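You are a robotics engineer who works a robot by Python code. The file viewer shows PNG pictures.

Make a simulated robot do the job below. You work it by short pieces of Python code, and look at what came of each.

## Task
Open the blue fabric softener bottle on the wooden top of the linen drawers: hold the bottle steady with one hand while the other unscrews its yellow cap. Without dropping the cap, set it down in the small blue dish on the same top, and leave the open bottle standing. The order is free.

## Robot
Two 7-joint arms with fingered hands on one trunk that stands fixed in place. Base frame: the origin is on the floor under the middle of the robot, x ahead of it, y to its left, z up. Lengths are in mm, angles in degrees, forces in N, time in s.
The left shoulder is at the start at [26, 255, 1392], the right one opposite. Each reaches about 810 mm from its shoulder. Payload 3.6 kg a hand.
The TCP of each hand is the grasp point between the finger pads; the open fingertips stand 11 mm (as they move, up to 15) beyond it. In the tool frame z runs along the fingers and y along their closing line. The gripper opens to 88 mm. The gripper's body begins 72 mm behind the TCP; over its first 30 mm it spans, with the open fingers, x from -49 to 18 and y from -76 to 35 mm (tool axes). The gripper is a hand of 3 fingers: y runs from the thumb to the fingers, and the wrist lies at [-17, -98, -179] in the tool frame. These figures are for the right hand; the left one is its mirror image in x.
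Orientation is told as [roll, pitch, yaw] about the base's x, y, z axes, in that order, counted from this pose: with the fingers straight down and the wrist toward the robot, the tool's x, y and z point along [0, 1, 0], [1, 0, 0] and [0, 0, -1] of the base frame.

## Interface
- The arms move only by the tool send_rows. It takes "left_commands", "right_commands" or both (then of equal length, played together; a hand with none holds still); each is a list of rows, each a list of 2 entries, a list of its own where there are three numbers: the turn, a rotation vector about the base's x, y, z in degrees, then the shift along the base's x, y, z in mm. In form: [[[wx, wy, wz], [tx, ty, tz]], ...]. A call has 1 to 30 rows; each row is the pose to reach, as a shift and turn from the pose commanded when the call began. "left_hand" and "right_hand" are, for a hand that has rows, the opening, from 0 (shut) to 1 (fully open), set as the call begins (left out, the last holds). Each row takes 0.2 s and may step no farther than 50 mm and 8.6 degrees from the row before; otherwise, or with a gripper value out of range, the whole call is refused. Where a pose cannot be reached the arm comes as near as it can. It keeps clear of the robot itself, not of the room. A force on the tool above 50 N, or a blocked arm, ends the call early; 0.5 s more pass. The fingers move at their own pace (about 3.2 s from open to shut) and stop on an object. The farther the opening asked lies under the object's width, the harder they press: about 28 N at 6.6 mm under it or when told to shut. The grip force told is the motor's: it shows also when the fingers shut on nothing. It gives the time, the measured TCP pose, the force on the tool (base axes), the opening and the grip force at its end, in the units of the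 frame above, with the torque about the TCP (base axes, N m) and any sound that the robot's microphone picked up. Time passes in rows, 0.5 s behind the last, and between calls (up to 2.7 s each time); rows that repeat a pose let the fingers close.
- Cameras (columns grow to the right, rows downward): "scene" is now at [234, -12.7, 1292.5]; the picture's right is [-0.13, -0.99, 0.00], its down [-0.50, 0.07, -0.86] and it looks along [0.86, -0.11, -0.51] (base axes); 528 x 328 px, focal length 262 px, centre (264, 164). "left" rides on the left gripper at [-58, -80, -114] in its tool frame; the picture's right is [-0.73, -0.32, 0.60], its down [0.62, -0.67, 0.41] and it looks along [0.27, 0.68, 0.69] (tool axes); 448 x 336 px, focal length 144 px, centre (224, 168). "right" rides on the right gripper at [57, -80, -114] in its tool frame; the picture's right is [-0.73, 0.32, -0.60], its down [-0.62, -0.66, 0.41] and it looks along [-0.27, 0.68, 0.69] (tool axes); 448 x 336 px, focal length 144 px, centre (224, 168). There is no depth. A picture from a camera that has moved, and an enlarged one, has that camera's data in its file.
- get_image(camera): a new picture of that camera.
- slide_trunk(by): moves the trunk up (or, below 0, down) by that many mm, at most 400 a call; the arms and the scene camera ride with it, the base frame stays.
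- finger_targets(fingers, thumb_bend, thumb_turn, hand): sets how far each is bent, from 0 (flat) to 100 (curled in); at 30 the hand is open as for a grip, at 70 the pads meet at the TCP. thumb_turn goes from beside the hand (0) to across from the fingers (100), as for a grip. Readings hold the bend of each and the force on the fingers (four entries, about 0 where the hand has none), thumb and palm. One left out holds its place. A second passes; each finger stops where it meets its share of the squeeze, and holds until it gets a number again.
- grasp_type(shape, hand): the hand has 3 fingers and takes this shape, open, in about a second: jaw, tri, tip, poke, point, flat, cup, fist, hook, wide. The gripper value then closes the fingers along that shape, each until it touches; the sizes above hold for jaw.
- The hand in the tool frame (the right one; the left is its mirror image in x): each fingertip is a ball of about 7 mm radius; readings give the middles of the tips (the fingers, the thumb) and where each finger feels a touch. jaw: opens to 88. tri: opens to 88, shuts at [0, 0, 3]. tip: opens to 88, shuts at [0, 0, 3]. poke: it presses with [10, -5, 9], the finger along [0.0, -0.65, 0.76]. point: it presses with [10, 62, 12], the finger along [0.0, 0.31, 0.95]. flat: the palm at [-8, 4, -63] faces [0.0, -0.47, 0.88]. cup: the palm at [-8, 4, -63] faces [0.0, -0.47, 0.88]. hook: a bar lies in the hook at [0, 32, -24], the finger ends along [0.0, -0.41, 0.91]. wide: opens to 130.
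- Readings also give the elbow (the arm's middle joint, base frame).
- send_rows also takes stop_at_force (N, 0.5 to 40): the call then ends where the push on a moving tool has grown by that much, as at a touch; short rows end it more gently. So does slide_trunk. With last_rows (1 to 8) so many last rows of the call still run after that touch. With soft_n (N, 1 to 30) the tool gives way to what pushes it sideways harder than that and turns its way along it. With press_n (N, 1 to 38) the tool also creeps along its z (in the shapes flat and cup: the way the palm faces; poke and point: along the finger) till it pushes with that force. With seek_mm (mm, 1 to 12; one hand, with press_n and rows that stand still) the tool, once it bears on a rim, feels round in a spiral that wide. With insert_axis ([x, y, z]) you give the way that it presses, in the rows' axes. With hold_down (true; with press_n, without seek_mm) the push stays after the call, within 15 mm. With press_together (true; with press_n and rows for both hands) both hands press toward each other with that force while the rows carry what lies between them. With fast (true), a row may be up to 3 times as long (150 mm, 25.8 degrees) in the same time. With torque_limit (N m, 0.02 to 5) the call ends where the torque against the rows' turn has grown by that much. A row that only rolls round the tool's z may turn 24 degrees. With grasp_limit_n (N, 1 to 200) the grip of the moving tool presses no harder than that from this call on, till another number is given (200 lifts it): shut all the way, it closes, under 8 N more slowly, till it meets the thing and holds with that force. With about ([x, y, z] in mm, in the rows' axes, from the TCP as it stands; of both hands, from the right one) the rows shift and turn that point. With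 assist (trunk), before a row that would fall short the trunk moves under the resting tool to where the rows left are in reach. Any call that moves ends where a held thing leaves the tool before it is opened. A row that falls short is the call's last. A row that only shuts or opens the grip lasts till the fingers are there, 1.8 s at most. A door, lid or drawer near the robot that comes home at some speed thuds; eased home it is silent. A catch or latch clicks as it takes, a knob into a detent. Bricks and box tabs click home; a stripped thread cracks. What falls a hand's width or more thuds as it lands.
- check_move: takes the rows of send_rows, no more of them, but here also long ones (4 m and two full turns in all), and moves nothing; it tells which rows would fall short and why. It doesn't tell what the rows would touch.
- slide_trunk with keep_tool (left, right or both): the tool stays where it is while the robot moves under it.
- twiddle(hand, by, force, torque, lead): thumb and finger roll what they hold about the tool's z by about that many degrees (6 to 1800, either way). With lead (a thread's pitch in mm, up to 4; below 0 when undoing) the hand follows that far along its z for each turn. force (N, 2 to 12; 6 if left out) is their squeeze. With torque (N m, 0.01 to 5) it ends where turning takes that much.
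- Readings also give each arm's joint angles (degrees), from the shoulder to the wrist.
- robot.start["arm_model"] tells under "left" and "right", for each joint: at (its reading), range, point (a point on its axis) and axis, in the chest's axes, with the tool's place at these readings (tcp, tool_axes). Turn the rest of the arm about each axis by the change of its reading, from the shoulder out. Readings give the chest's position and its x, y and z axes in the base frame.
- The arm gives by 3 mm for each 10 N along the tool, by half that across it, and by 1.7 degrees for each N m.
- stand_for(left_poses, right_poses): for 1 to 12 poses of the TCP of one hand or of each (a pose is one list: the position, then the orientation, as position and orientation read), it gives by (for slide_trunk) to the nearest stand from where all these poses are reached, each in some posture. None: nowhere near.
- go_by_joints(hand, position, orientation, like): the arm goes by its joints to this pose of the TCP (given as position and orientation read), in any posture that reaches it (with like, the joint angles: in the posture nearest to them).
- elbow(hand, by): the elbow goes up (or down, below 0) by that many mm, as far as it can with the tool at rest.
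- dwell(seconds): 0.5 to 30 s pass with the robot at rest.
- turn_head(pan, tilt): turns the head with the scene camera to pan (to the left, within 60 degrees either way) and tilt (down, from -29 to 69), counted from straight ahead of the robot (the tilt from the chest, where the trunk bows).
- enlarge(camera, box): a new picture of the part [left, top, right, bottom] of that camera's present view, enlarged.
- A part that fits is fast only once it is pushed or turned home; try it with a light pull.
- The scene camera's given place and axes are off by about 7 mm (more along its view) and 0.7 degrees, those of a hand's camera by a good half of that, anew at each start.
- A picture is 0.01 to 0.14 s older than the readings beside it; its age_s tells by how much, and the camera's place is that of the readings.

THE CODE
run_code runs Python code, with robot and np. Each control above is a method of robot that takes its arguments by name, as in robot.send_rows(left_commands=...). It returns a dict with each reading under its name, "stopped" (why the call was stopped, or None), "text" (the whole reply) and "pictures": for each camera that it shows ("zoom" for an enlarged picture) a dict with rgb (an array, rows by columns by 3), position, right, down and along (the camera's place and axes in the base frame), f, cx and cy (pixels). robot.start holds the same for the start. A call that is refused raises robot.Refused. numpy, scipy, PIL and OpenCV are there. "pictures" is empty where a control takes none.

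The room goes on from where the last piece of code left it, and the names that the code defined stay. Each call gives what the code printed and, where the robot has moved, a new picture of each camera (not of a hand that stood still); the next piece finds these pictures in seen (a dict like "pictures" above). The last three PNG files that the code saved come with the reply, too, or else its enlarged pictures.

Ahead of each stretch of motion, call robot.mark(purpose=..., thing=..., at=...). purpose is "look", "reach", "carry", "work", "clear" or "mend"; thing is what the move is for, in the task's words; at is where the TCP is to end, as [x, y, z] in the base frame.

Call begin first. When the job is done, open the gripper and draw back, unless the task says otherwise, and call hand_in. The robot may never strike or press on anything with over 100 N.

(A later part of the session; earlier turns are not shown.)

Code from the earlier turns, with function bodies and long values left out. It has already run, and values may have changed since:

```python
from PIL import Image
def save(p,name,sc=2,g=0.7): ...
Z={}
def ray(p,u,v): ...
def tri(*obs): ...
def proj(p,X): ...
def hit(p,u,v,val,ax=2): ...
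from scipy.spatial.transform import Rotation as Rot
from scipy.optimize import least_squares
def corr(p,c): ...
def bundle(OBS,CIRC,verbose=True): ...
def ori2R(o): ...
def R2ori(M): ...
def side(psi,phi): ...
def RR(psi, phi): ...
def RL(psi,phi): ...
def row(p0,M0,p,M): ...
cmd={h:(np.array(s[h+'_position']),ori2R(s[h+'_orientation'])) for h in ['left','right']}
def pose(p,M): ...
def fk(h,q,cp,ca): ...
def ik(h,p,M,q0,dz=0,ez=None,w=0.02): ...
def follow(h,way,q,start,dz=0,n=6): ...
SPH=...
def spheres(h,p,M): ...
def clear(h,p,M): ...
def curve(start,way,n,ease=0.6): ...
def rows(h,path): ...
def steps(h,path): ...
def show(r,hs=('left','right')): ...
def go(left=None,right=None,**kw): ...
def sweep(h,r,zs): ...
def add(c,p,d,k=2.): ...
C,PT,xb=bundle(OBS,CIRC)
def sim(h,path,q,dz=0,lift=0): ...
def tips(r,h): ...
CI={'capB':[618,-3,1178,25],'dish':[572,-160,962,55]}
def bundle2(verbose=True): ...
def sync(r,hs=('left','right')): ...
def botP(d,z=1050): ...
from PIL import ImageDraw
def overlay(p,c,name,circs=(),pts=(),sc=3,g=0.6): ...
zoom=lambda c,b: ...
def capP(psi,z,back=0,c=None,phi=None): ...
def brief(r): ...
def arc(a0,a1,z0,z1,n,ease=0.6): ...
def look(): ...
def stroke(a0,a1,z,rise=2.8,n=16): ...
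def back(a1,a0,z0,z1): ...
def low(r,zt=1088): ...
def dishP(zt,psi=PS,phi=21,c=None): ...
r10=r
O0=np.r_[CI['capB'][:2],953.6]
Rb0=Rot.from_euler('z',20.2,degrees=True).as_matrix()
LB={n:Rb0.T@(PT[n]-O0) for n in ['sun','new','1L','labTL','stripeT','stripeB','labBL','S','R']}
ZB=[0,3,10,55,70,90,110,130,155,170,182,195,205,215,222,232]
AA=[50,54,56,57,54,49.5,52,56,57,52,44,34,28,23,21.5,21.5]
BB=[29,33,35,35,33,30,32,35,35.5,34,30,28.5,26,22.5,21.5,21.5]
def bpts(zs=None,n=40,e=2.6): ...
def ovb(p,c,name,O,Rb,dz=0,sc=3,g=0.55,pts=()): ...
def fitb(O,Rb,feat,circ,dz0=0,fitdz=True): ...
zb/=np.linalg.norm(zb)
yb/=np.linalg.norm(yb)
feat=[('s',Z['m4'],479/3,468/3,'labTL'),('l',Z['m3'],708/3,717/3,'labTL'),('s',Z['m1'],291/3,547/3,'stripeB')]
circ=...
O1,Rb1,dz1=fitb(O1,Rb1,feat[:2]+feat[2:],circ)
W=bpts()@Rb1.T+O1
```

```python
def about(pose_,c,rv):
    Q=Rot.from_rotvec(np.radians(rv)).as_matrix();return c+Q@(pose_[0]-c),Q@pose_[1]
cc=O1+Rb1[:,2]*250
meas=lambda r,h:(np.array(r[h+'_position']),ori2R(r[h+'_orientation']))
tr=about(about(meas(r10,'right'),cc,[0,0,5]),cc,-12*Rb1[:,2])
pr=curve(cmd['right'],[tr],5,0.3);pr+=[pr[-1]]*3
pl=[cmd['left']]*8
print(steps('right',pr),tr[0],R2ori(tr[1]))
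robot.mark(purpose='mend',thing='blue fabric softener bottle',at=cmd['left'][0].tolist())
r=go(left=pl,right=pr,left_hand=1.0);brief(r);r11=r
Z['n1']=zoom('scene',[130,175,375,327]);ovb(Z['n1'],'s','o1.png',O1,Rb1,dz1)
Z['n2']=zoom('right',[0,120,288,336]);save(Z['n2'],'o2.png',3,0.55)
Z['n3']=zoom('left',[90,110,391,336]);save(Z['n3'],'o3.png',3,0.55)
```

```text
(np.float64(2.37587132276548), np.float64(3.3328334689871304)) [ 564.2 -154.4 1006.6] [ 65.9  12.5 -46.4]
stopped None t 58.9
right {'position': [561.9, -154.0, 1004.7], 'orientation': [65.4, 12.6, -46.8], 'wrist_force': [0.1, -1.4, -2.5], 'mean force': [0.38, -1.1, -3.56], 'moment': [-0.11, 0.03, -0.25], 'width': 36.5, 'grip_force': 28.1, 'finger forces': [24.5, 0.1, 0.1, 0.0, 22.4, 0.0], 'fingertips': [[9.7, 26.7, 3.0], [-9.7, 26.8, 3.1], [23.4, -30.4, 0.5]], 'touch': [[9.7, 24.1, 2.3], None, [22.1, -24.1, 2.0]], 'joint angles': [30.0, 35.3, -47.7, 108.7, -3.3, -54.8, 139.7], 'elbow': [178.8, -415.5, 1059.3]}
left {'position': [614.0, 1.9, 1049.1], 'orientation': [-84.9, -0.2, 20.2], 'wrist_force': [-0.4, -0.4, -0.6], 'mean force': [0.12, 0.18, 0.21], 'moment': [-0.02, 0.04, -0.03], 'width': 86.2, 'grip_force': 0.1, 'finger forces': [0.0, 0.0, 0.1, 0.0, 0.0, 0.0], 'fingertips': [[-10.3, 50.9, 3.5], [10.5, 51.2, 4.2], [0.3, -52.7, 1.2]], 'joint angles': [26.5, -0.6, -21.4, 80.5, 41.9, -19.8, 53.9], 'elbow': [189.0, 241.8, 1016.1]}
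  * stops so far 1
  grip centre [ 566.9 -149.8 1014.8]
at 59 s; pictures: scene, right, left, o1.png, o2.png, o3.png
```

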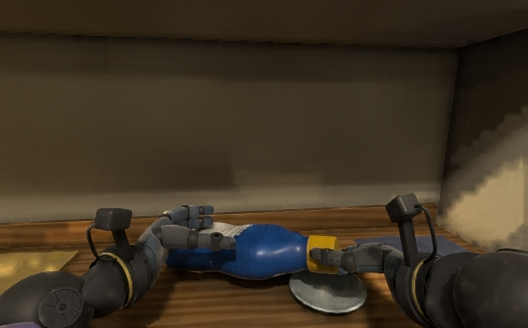

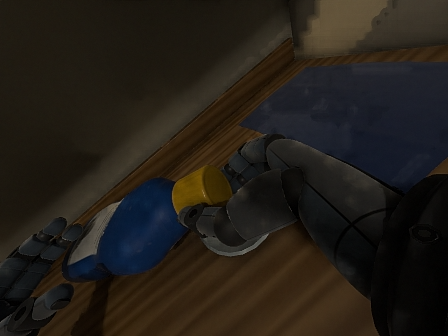

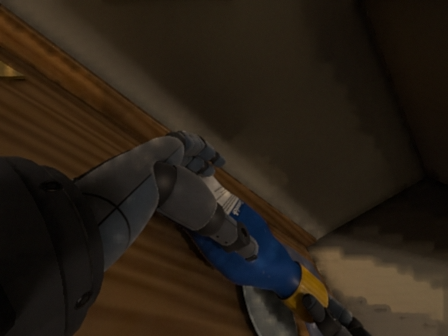

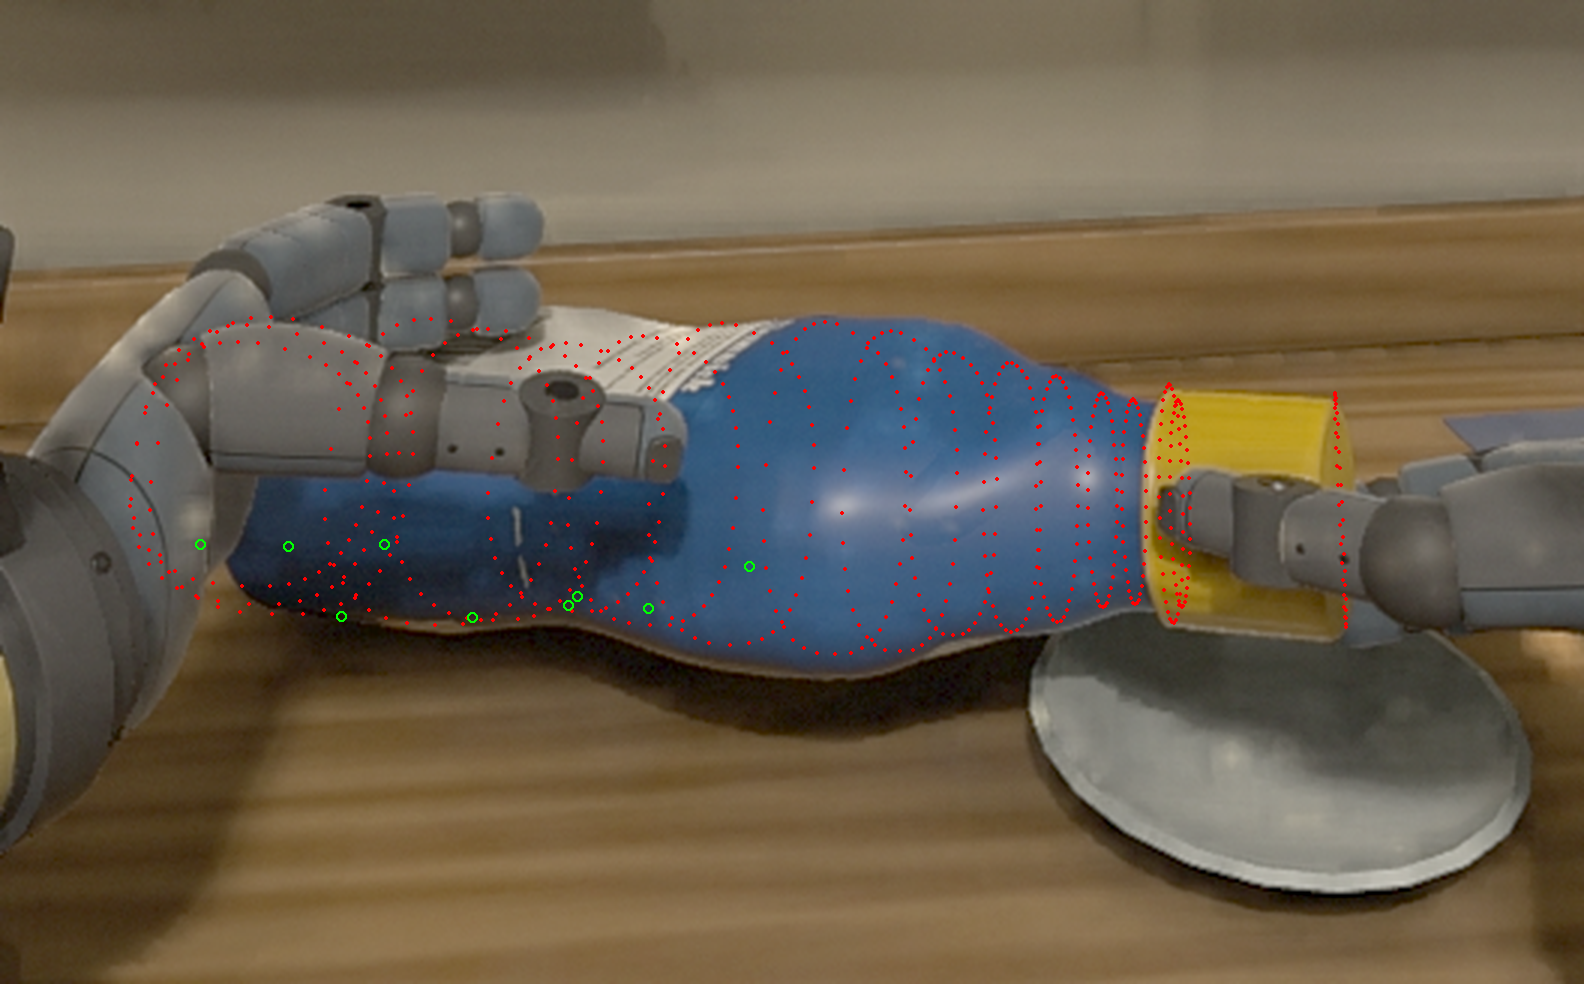

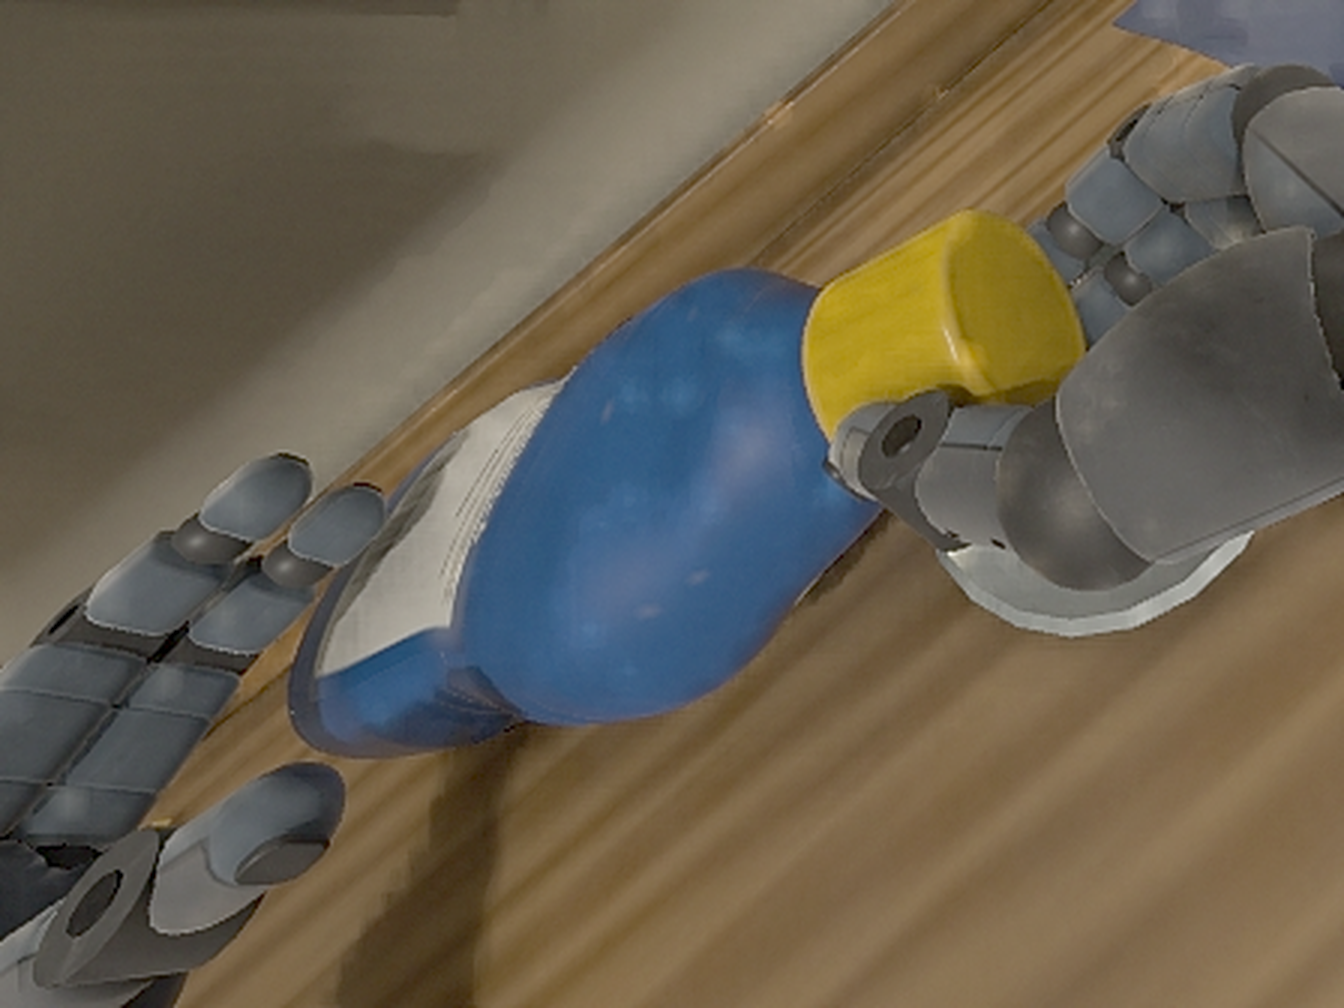

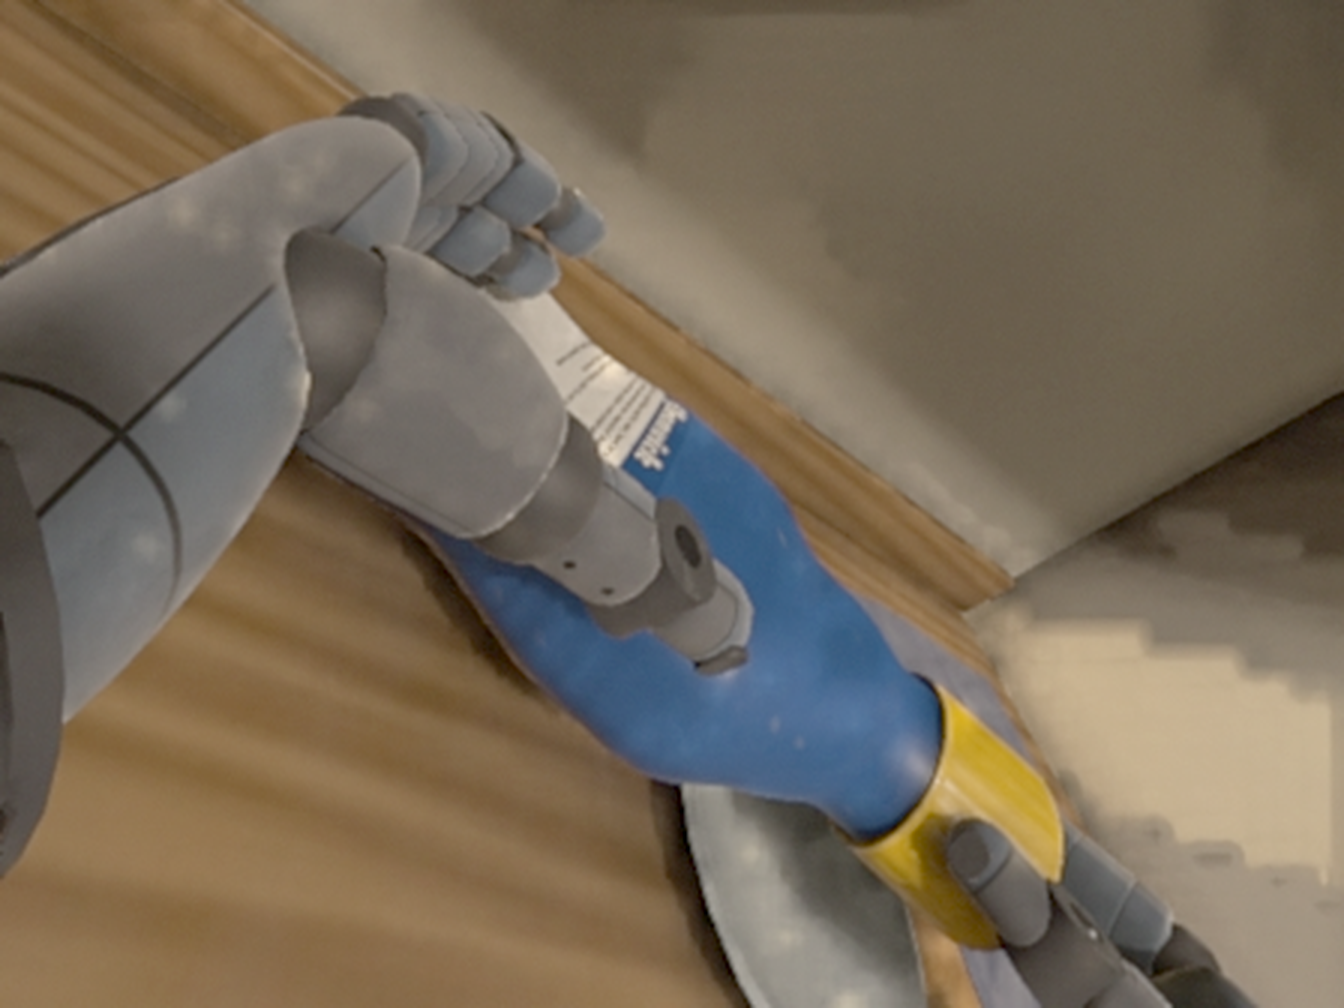

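```python
def sdf(X,dz=0,e=2.6,sa=0,sb=0):
    zz=X[...,2];a=np.interp(zz,ZB,AA)+sa*(zz<180);b=np.interp(zz,ZB,BB)+sb*(zz<180);ee=np.interp(zz,[170,215],[e,2])
    u,v=abs(X[...,0])/b+1e-9,abs(X[...,1])/a+1e-9
    f=(u**ee+v**ee)**(1/ee);g=np.hypot((u/f)**(ee-1)/b,(v/f)**(ee-1)/a)
    body=np.maximum((f-1)/g,np.maximum(-zz,zz-232))
    cap=np.maximum(np.hypot(X[...,0],X[...,1])-24.3,np.maximum(226.5+dz-zz,zz-263.4-dz))
    return np.minimum(body,cap)
def sil_res(sil,O,Rb,**kw):
    o_=[]
    for c,p,u,v in sil:
        o,d=ray(corr(p,C[c]),u,v);t0=(O+Rb[:,2]*130-o)@d
        X=(o+np.outer(t0+np.linspace(-150,150,400),d)-O)@Rb
        o_.append(sdf(X,**kw).min())
    return np.array(o_)
mk=lambda c,p,l,k=3.:[(c,p,u/k,v/k) for u,v in l]
sil0=mk('s',Z['s3'],[(403,510),(752,500),(436,715),(735,670),(423,810),(753,750),(428,900),(753,870),(410,600)])+mk('l',Z['l3'],[(560,250),(490,310),(400,397),(330,436),(790,420),(730,465),(650,508),(560,570),(500,615)])+mk('r',Z['r3'],[(633,510),(1080,520),(728,735),(1069,650),(735,830),(1098,760),(765,930),(1101,860)])+mk('l',Z['l2'],[(220,485),(186,540),(195,620),(260,674),(340,672),(420,643)])
o=least_squares(lambda x:sil_res(sil0,O0,Rb0,e=x[0],sa=x[1],sb=x[2]),[2.6,0,0],diff_step=None);print(o.x,o.fun)
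SH=dict(e=o.x[0],sa=o.x[1],sb=o.x[2])
def fits(O,Rb,sil,circ=(),feat=(),dz=3,table=True):
    t=np.linspace(0,2*np.pi,720)
    def un(x):
        R_=Rot.from_rotvec(np.radians(x[3:6])).as_matrix()@Rb;return O+Rb[:,2]*150+x[:3]-R_[:,2]*150,R_
    def res(x):
        O_,R_=un(x);o=list(sil_res(sil,O_,R_,dz=dz,**SH))
        for c,p,u,v,n in feat:
            W=R_@LB[n]+O_;o+=list((proj(corr(p,C[c]),W)-[u,v])/p['f']*((W-p['position'])@p['along']))
        for c,p,u,v,rr,zz in circ:
            W=np.c_[rr*np.cos(t),rr*np.sin(t),zz+dz+0*t]@R_.T+O_
            uv=proj(corr(p,C[c]),W);d=np.linalg.norm(uv-[u,v],axis=1);i=d[:-1].argmin();e=uv[i+1]-uv[i];e/=np.linalg.norm(e);w=uv[i]-[u,v]
            o.append((e[0]*w[1]-e[1]*w[0])/p['f']*((W[i]-p['position'])@p['along']))
        if table:o.append(((bpts(e=SH['e'])@R_.T+O_)[:,2].min()-953.6)*0.7)
        return np.array(o)
    o=least_squares(res,np.zeros(6),loss='soft_l1');O_,R_=un(o.x)
    print('res',o.fun);print('O',O_,R_.T.round(3).tolist());return O_,R_
sil=mk('s',Z['n1'],[(560,307),(670,325),(830,315),(960,325),(1040,367),(1130,400),(1250,393),(1250,635),(1120,612),(1000,640),(830,678),(700,664),(560,623),(450,633),(300,615),(228,565)])+\
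 mk('r',Z['n2'],[(880,254),(740,267),(650,305),(580,365),(480,417),(291,700),(360,757),(470,743),(600,724),(700,697),(790,612),(860,530)])+\
 mk('l',Z['n3'],[(580,325),(680,402),(770,478),(820,562),(885,632),(990,725),(930,915),(800,802),(680,782),(580,730),(500,640),(440,560)])
circ=[('r',Z['n2'],u/3,v/3,24.8,226.8) for u,v in [(815,300),(802,355),(818,415)]]+[('r',Z['n2'],u/3,v/3,23.7,262.6) for u,v in [(975,210),(1035,238),(1077,315)]]+[('l',Z['n3'],u/3,v/3,24.8,226.8) for u,v in [(940,690),(942,765),(895,836)]]+[('s',Z['n1'],1145/3,520/3,24.8,226.8)]
O2,Rb2=fits(O1,Rot.from_rotvec(np.radians([0,0,-8])).as_matrix()@Rot.from_rotvec(np.radians(30)*Rb1[:,2]).as_matrix()@Rb1,sil,circ)
ovb(Z['n1'],'s','o1.png',O2,Rb2,3,sc=2);ovb(Z['n2'],'r','o2.png',O2,Rb2,3,sc=2);ovb(Z['n3'],'l','o3.png',O2,Rb2,3,sc=2)
print((tips(r11,'right')-O2)@Rb2,'waist',O2+92*Rb2[:,2])
```

```text
[ 2.3  0.1 -0.1] [-0.2 -1.1  0.1 -0.2 -0.9  0.2 -0.8 -0.4 -0.6 -0.5  0.9 -0.9  0.  -1.6
 -0.7  0.3  0.7 -0.2  1.3 -0.2 -0.5 -0.1 -0.7 -0.5  1.9  0.7 -0.8  0.5
  1.8  1.5  0.1  0.7]
res [-0.7 -0.3 -0.6 -0.6 -1.5 -0.1  0.5  0.3  0.4 -0.5 -0.5  0.2  0.1  0.3
  0.9  1.8  0.2  1.8 -0.4 -1.3  0.5  0.6 -1.2 -2.2 -1.2 -0.5 -0.3  0.2
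  1.7  0.6  0.6 -1.6  2.8  1.9 -1.8  1.4  1.8  0.1  0.1  0.5  0.2  0.6
  1.4  0.5  0.5  1.2  0.3  0.4  0.  -0.7 -2.9]
O [695.3  62.3 982.7] [[0.123, 0.105, 0.987], [-0.848, 0.528, 0.049], [-0.516, -0.843, 0.154]]
[[-14.4 -28.4 255.5]
 [-32.8 -23.6 259.5]
 [ 11.   22.9 242.4]] waist [647.8 -15.3 996.8]
at 59 s; pictures: o1.png, o2.png, o3.png
```

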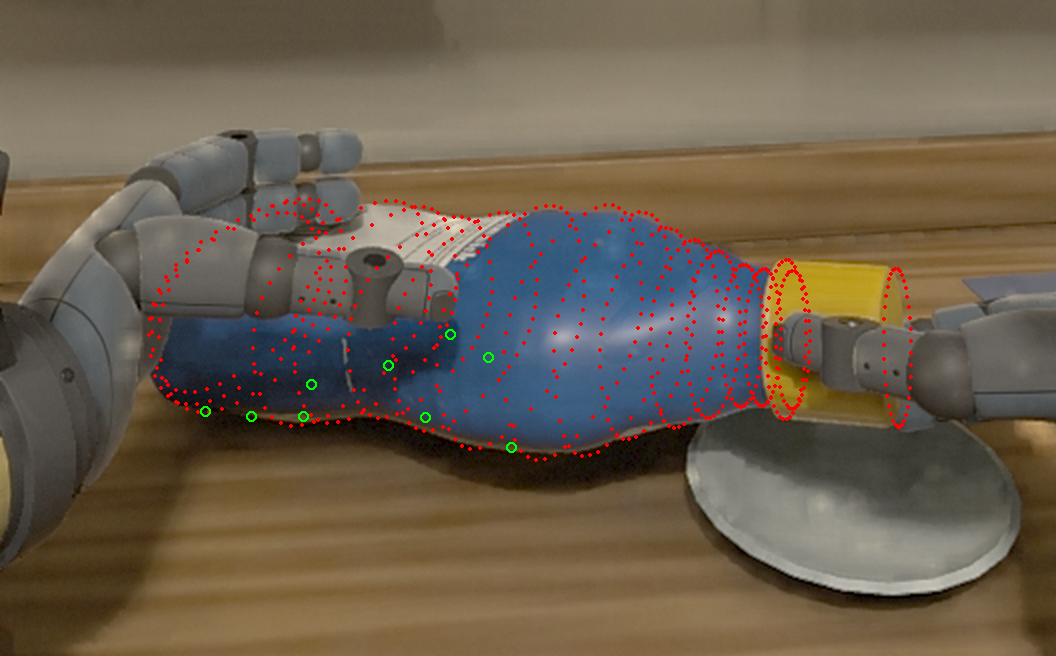

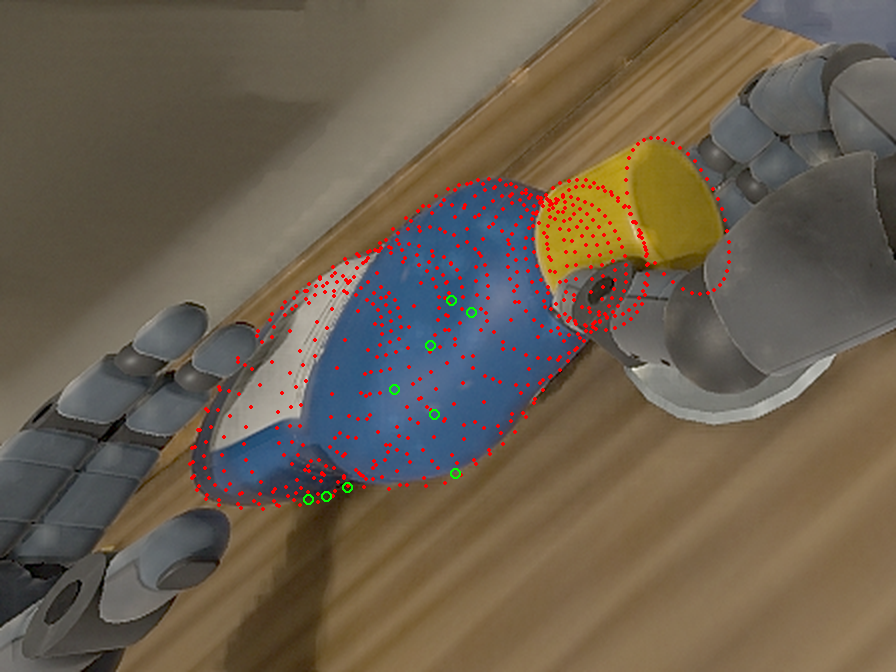

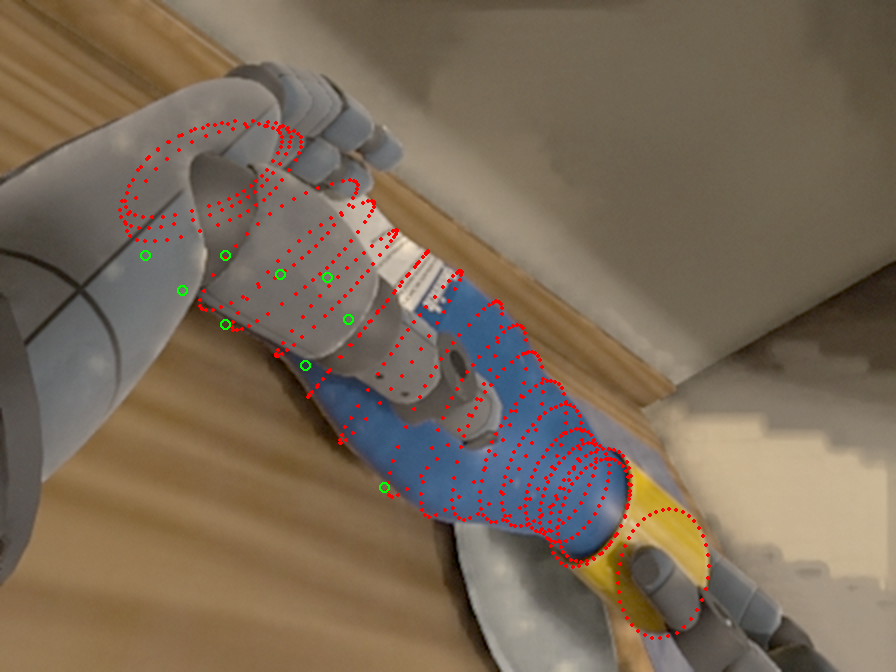

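```python
sync(r11,['left'])
HD=np.degrees(np.arctan2(Rb2[1,2],Rb2[0,2]));EL=np.degrees(np.arcsin(Rb2[2,2]));print(HD,EL)
Wc=O2+96*Rb2[:,2];print(Wc)
Mg=RL(HD,86)
pre=(Wc+[0,0,55],Mg);gr=(Wc+[0,0,-5],Mg)
pl=curve(cmd['left'],[(np.array([630,-8,1068.]),RL(-96,45)),pre],16,0.6);print(steps('left',pl))
up=curve(gr,[(np.array([635,-10,1050.]),RL(-112,55)),(np.array([600,0,1075.]),RL(-100,5))],10)
o,q=sim('left',pl+[gr]+up,np.array(r11['left_joint angles']));print(o,q)
print(robot.check_move(left_commands=rows('left',pl+[gr]+up))['text'])
print([round(float((sdf((spheres('left',*x)[0]-O2)@Rb2,3,**SH)-SPH[:,3]).min()),1) for x in [cmd['left']]+pl])
```

```text
-121.47327545663536 8.839716189969495
[645.7 -18.6 997.4]
(np.float64(4.036179315988551), np.float64(7.590772325314691))
[[ 193.1  244.6 1017.3   80.9  -22.8    0.   202.3  335.2]
 [ 202.6  251.5 1022.7   81.1  -26.8    0.   193.   327.7]
 [ 215.3  259.6 1031.    81.   -31.6    0.   181.7  318.4]
 [ 230.7  267.6 1042.5   80.2  -36.9    0.   169.2  307.7]
 [ 247.7  273.6 1057.2   78.6  -42.4    0.   156.5  296.4]
 [ 265.1  276.4 1074.4   76.   -47.8    0.   144.7  285. ]
 [ 281.4  275.7 1093.    72.6  -52.7    0.   134.8  274.1]
 [ 295.6  271.8 1111.6   68.8  -56.6    0.   124.9  264.3]
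 [ 306.9  265.9 1128.8   65.   -59.5    0.   110.8  256.2]
 [ 315.6  258.9 1144.1   61.4  -61.5    0.    99.7  250. ]
 [ 322.   251.2 1157.1   58.3  -62.7    0.    91.4  245.8]
 [ 326.6  243.4 1167.9   55.5  -63.5    0.    85.5  243.6]
 [ 329.8  235.8 1176.8   53.   -63.9    0.    81.7  243.1]
 [ 331.9  228.5 1184.    50.8  -64.1    0.    79.6  243.8]
 [ 333.2  222.  1189.6   48.8  -64.2    0.    78.6  244.4]
 [ 333.9  216.9 1193.7   47.3  -64.2    0.    78.2  240.2]
 [ 325.1  207.6 1173.4   41.1  -56.5    0.   138.2  283.3]
 [ 325.9  215.3 1172.4   42.8  -57.6    0.   130.8  285.9]
 [ 326.3  225.7 1170.2   45.1  -59.2    0.   122.   280.5]
 [ 325.   237.2 1165.    47.6  -60.5    0.   116.3  273.7]
 [ 320.6  248.4 1154.1   50.4  -60.8    0.   119.7  275.8]
 [ 311.7  257.9 1136.8   53.4  -59.7    0.   134.2  287.4]
 [ 299.1  264.3 1116.4   56.7  -57.9    0.   142.   303.2]
 [ 284.2  265.8 1095.8   59.6  -55.8    0.   150.9  320.5]
 [ 269.2  263.  1077.9   61.7  -53.9    0.   162.6  337. ]
 [ 256.2  257.9 1064.4   63.1  -52.5    0.   174.3  350.5]
 [ 247.2  253.3 1056.    63.9  -51.7    0.   183.   359.6]] [ 39.5   1.  -14.6  63.9  86.7 -51.7  12.3]
every row is in reach
left fingertips at the last pose, as now bent (base frame): [[650.0, -12.0, 1084.0], [650.0, -11.0, 1064.0], [549.0, 9.0, 1075.0]]
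[5.2, 7.9, 11.2, 14.8, 18.3, 21.5, 24.0, 26.0, 27.5, 28.7, 29.6, 30.1, 29.1, 27.0, 24.9, 23.0, 20.7]
at 59 s; pictures: scene
```

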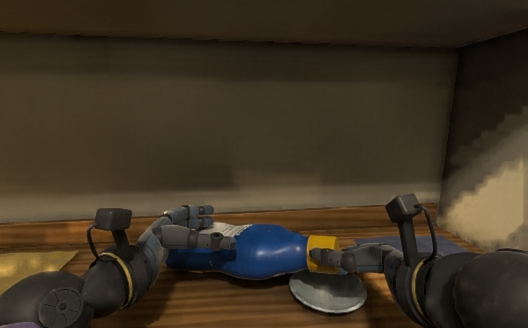

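```python
robot.mark(purpose='mend',thing='blue fabric softener bottle',at=pre[0].tolist())
r=go(left=pl)
print(r['stopped'])
if r['stopped'] is None:
    r=robot.grasp_type(shape='wide',hand='left')
brief(r);r12=r
Z['p1']=zoom('scene',[130,175,375,327]);ovb(Z['p1'],'s','o1.png',O2,Rb2,3,sc=2,pts=tips(r,'left'))
Z['p2']=zoom('right',[0,120,288,336]);ovb(Z['p2'],'r','o2.png',O2,Rb2,3,sc=2,pts=tips(r,'left'))
Z['p3']=zoom('left',[90,110,391,336]);ovb(Z['p3'],'l','o3.png',O2,Rb2,3,sc=2,pts=tips(r,'left'))
print((tips(r,'left')-O2)@Rb2)
```

```text
None
stopped None t 63.5
right {'position': [562.0, -154.0, 1004.6], 'orientation': [65.4, 12.6, -46.8], 'wrist_force': [0.3, -0.5, -3.6], 'moment': [-0.17, 0.06, -0.25], 'width': 36.5, 'grip_force': 27.7, 'finger forces': [23.9, 0.1, 0.0, 0.1, 21.9, 0.0], 'fingertips': [[9.7, 26.7, 3.0], [-9.7, 26.8, 3.1], [23.4, -30.4, 0.5]], 'touch': [[10.2, 24.9, 1.4], None, [21.7, -25.7, 1.9]], 'joint angles': [30.0, 35.3, -47.7, 108.7, -3.4, -54.8, 139.7], 'elbow': [180.2, -415.7, 1062.2]}
left {'position': [646.5, -18.3, 1052.2], 'orientation': [-4.4, 0.2, -31.6], 'wrist_force': [0.3, -0.2, 0.5], 'moment': [-0.01, 0.0, -0.01], 'width': 129.3, 'grip_force': 0.1, 'finger forces': [0.0, 0.1, 0.1, 0.0, 0.0, 0.0], 'fingertips': [[-9.6, 72.3, -9.4], [9.9, 71.8, -10.3], [-0.5, -71.4, -12.5]], 'joint angles': [74.5, -0.9, -58.5, 46.7, 53.0, -61.6, 9.8], 'elbow': [337.9, 223.3, 1206.1]}
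  * stops so far 1
  grip centre [ 567.  -149.8 1014.7]
[[ 66.2 -69.6 114.2]
 [ 68.5 -69.   94.8]
 [ 63.3  74.1 105.1]]
at 64 s; pictures: scene, left, o1.png, o2.png, o3.png
```

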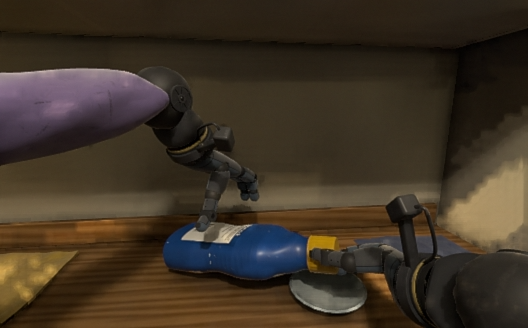

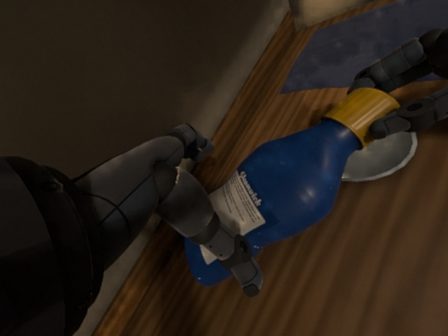

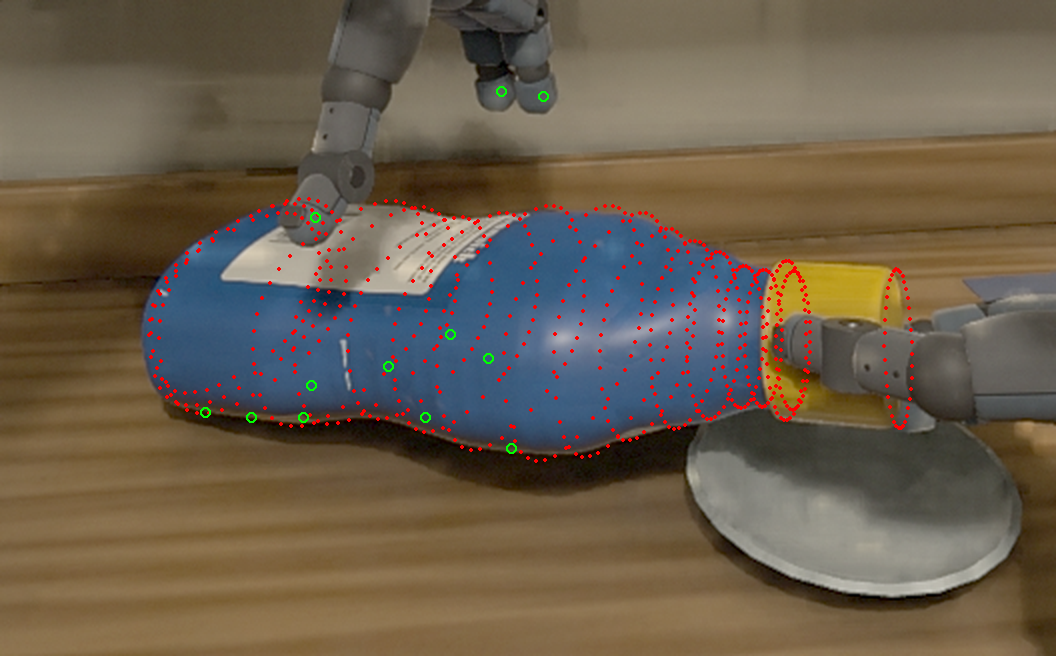

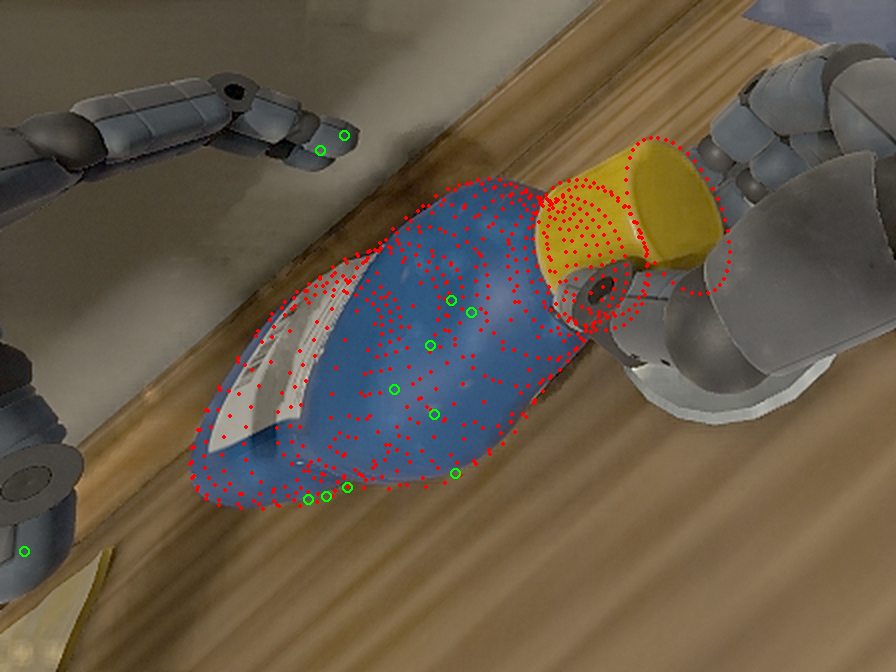

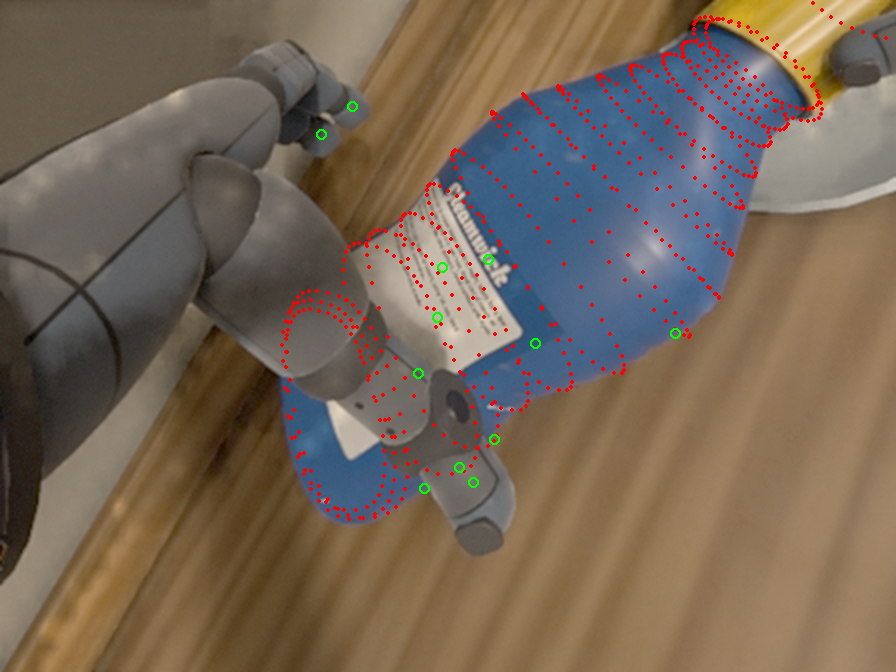

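```python
sync(r12,['left'])
Wc=O2+98*Rb2[:,2]
gr=(Wc+[0,0,-3.5],RL(HD,86))
pl=curve(cmd['left'],[gr],7,0.8)
robot.mark(purpose='mend',thing='blue fabric softener bottle',at=gr[0].tolist())
r=go(left=pl);print(r['stopped'],r['left_position'],r['left_wrist_force'],r['left_finger forces'])
if r['stopped'] is None and max(r['left_finger forces'])<1:
    r=go(left=[gr],left_hand=0)
brief(r);r13=r
Z['q1']=zoom('scene',[130,175,375,327]);ovb(Z['q1'],'s','o1.png',O2,Rb2,3,sc=2,pts=tips(r,'left'))
Z['q2']=zoom('right',[0,120,288,336]);ovb(Z['q2'],'r','o2.png',O2,Rb2,3,sc=2,pts=tips(r,'left'))
print((tips(r,'left')-O2)@Rb2)
```

```text
None [644.6, -19.4, 994.5] [0.5, 0.0, -0.4] [0.0, 0.1, 0.0, 0.0, 0.0, 0.0]
stopped None t 68.5
right {'position': [561.6, -153.9, 1004.2], 'orientation': [65.5, 12.9, -46.5], 'wrist_force': [-0.7, -1.3, -5.1], 'mean force': [-0.05, -0.58, -3.79], 'moment': [-0.02, 0.08, -0.1], 'width': 36.0, 'grip_force': 27.8, 'finger forces': [25.2, 0.1, 0.0, 0.1, 23.5, 0.0], 'fingertips': [[9.6, 27.6, 3.1], [-10.3, 27.6, 2.6], [22.6, -30.6, 1.2]], 'touch': [[10.1, 23.8, 1.9], None, [21.7, -24.9, 1.9]], 'joint angles': [29.9, 35.4, -47.7, 108.7, -3.1, -54.6, 139.7], 'elbow': [178.3, -416.9, 1063.1]}
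left {'position': [645.1, -18.0, 995.2], 'orientation': [-3.7, -0.1, -31.1], 'wrist_force': [0.9, 1.1, 2.7], 'mean force': [1.19, 0.3, 1.17], 'moment': [-0.14, -0.09, 0.11], 'width': 101.5, 'grip_force': 28.2, 'finger forces': [24.6, 0.3, 0.0, 0.0, 25.3, 0.0], 'fingertips': [[-9.7, 57.2, -0.1], [11.2, 57.1, 0.5], [0.9, -53.6, -0.9]], 'touch': [[-10.4, 53.0, -0.2], [10.4, 50.8, 1.4], [0.3, -48.9, -4.4]], 'joint angles': [72.4, -0.8, -67.4, 43.3, 56.6, -52.4, 11.2], 'elbow': [335.6, 224.7, 1193.0]}
  * stops so far 1
  grip centre [ 566.7 -149.9 1013.6]
[[  0.  -56.4 104.8]
 [  1.3 -56.2  83.9]
 [ -4.   54.4  95. ]]
at 68 s; pictures: scene, left, o1.png, o2.png
```

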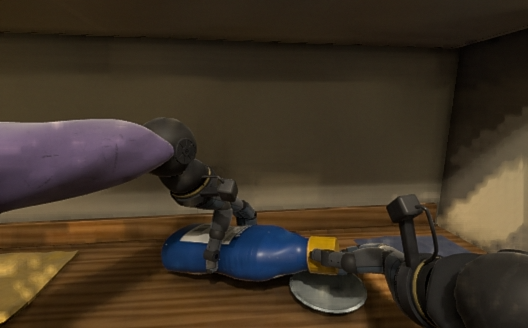

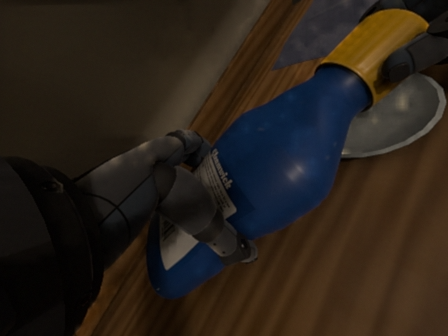

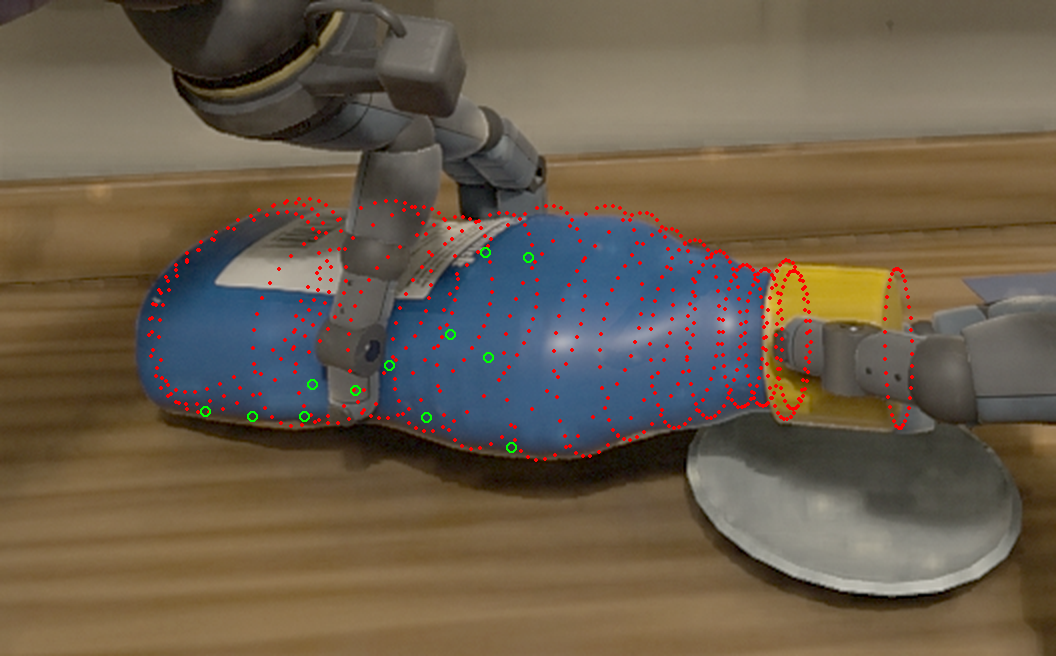

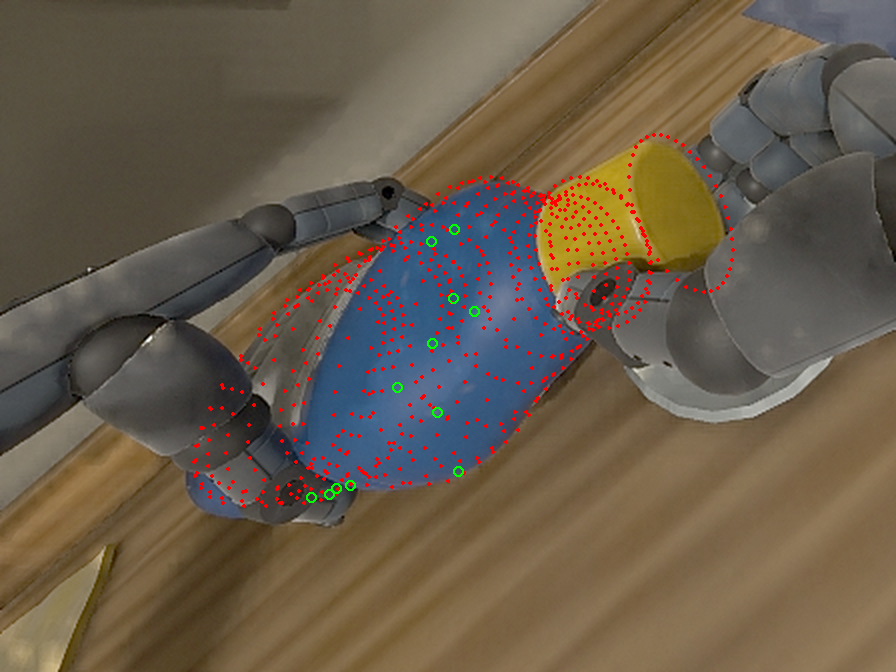

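```python
def rigid(ang,shift,yaw,n,base,ease=0.7,rfrac=1.0):
    u=np.linspace(0,1,n+1)[1:];t=(1-ease)*u+ease*u*u*(3-2*u)
    c=base['left'][0];ax=-base['left'][1][:,1];out={'left':[],'right':[],'b':[]}
    for k in t:
        Q=Rot.from_rotvec(np.radians([0,0,yaw*k])).as_matrix()@Rot.from_rotvec(ax*np.radians(ang*k)).as_matrix()
        sh=np.array(shift)*[k,k,k**0.85]
        for h in out: out[h].append((c+Q@(base[h][0]-c)+sh,Q@base[h][1]))
        cc=out['b'][-1][0]+249*out['b'][-1][1][:,2]
        out['right'][-1]=about(out['right'][-1],cc,-(1-rfrac)*ang*k*(Q@pin))
    return out
tq=tips(r13,'right');pin=tq[2]-tq[0];pin/=np.linalg.norm(pin);print(pin,-cmd['left'][1][:,1])
base=dict(cmd,b=(O2,Rb2))
for ang,sh,yaw,rf in [(30,[-15,10,46],0,1.0),(30,[-15,10,46],0,0.5)]:
    T=rigid(ang,sh,yaw,10,base,rfrac=rf)
    print('bottle low',[round(float((bpts(e=2.3)@M.T+p)[:,2].min()),1) for p,M in [base['b']]+T['b']],T['b'][-1][1][:,2])
    for lift in [0,4]: print(sim('right',T['right'],np.array(r13['right_joint angles']),0,lift)[0][1::2])
    print(robot.check_move(left_commands=rows('left',T['left']),right_commands=rows('right',T['right']))['text'])
```

```text
[-0.6  0.7  0.4] [-0.9  0.5 -0. ]
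bottle low [949.5, 951.0, 952.2, 953.3, 953.8, 954.4, 955.1, 955.8, 956.6, 957.4, 957.9] [-0.4 -0.7  0.6]
[[ 190.7 -418.7 1070.9  111.1  -61.     0.   174.6  239.3]
 [ 217.  -412.7 1087.1  114.1  -73.3    0.   137.4  201.1]
 [ 249.6 -396.4 1107.3  114.5  -86.4    0.    99.6  164.5]
 [ 277.7 -375.9 1128.6  112.4  -96.6    0.    70.9  133.4]
 [ 292.6 -362.4 1142.3  110.3 -101.6    0.    56.3  111.2]]
[[ 195.7 -424.5 1079.1  111.1  -60.9    0.   174.6  239.3]
 [ 225.2 -423.3 1103.7  114.1  -72.7    0.   137.4  201.1]
 [ 258.9 -411.1 1132.3  114.5  -84.8    0.    99.6  164.5]
 [ 287.  -394.4 1161.1  112.4  -93.9    0.    70.9  133.4]
 [ 302.1 -384.1 1182.1  110.3  -98.     0.    56.3  111.2]]
every row is in reach
left fingertips at the last pose, as now bent (base frame): [[673.0, -46.0, 1046.0], [682.0, -32.0, 1035.0], [584.0, 20.0, 1040.0]]
right fingertips at the last pose, as now bent (base frame): [[587.0, -136.0, 1131.0], [574.0, -146.0, 1119.0], [557.0, -86.0, 1143.0]]
bottle low [949.5, 951.0, 952.2, 953.3, 953.8, 954.4, 955.1, 955.8, 956.6, 957.4, 957.9] [-0.4 -0.7  0.6]
[[ 186.6 -416.4 1066.4  111.   -59.8    0.   178.1  242.6]
 [ 205.6 -409.2 1074.9  114.3  -70.     0.   146.4  209.5]
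 [ 230.2 -394.9 1086.   116.1  -80.6    0.   113.7  176.7]
 [ 252.7 -378.6 1098.1  116.1  -88.8    0.    87.9  153.6]
 [ 265.2 -368.1 1106.3  115.5  -92.9    0.    74.3  143.3]]
[[ 191.8 -422.3 1074.5  111.   -59.9    0.   178.1  242.6]
 [ 214.9 -420.4 1091.5  114.3  -69.9    0.   146.4  209.5]
 [ 242.2 -410.9 1111.   116.1  -80.2    0.   113.7  176.7]
 [ 266.5 -398.7 1131.2  116.1  -88.     0.    87.9  153.6]
 [ 280.8 -391.9 1147.2  115.5  -91.8    0.    74.3  143.3]]
every row is in reach
left fingertips at the last pose, as now bent (base frame): [[673.0, -46.0, 1046.0], [682.0, -32.0, 1035.0], [584.0, 20.0, 1040.0]]
right fingertips at the last pose, as now bent (base frame): [[587.0, -136.0, 1132.0], [576.0, -143.0, 1116.0], [557.0, -87.0, 1144.0]]
at 68 s; pictures: scene
```

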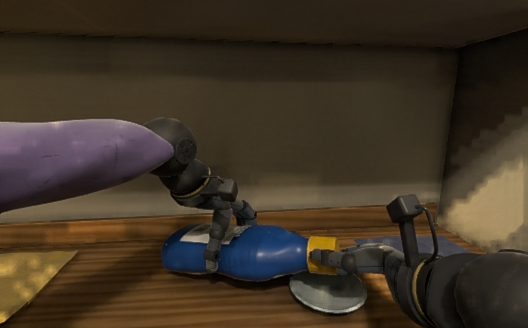

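```python
T=rigid(30,[-15,10,47],0,11,base)
robot.mark(purpose='mend',thing='blue fabric softener bottle',at=T['left'][-1][0].tolist())
r=go(left=T['left']+T['left'][-1:]*2,right=T['right']+T['right'][-1:]*2);brief(r);r14=r
O3,Rb3=T['b'][-1]
Z['u1']=zoom('scene',[110,130,400,320]);ovb(Z['u1'],'s','o1.png',O3,Rb3,3,sc=2)
Z['u3']=zoom('left',[130,50,448,320]);ovb(Z['u3'],'l','o2.png',O3,Rb3,3,sc=2)
F=sum(np.array(r[h+'_mean force']) for h in ['left','right']);c=np.array(r['left_position'])
Mo=sum(np.array(r[h+'_moment'])+np.cross((np.array(r[h+'_position'])-c)/1000,r[h+'_mean force']) for h in ['left','right'])
print('F',F,'M',Mo.round(2).tolist(),'com offset xy',np.array([-Mo[1],Mo[0]])/F[2]*1000)
```

```text
stopped None t 71.6
right {'position': [562.2, -121.0, 1129.8], 'orientation': [36.6, 3.4, -50.6], 'wrist_force': [1.2, 0.0, -1.1], 'mean force': [0.84, -0.01, -1.15], 'moment': [-0.18, -0.02, -0.13], 'width': 35.7, 'grip_force': 28.1, 'finger forces': [23.5, 0.0, 0.0, 0.0, 23.1, 0.0], 'fingertips': [[10.4, 27.3, 4.5], [-9.9, 28.7, 3.5], [22.6, -30.6, 1.2]], 'touch': [[9.7, 23.9, 2.1], None, [22.1, -25.1, 1.7]], 'joint angles': [60.1, 24.6, -53.4, 110.7, 18.6, -102.4, 116.8], 'elbow': [295.4, -363.5, 1144.7]}
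left {'position': [628.8, -8.5, 1039.0], 'orientation': [-33.8, 0.2, -31.1], 'wrist_force': [-1.1, 0.8, -7.9], 'mean force': [-0.57, -0.29, -7.39], 'moment': [-0.02, 0.14, 0.11], 'width': 97.6, 'grip_force': 28.6, 'finger forces': [27.4, 0.1, 0.1, 0.0, 28.4, 0.1], 'fingertips': [[-9.7, 57.2, -0.1], [11.2, 57.1, 0.5], [0.7, -54.6, 0.0]], 'touch': [[-10.2, 53.5, 0.7], None, [-1.0, -49.1, -2.1]], 'joint angles': [69.1, 3.7, -50.0, 41.3, 80.4, -58.7, -1.0], 'elbow': [333.6, 252.2, 1182.3]}
  * stops so far 1
  grip centre [ 569.8 -113.4 1134.6]
F [ 0.3 -0.3 -8.5] M [-0.07, 0.12, 0.08] com offset xy [14.   8.2]
at 72 s; pictures: scene, right, left, o1.png, o2.png
```

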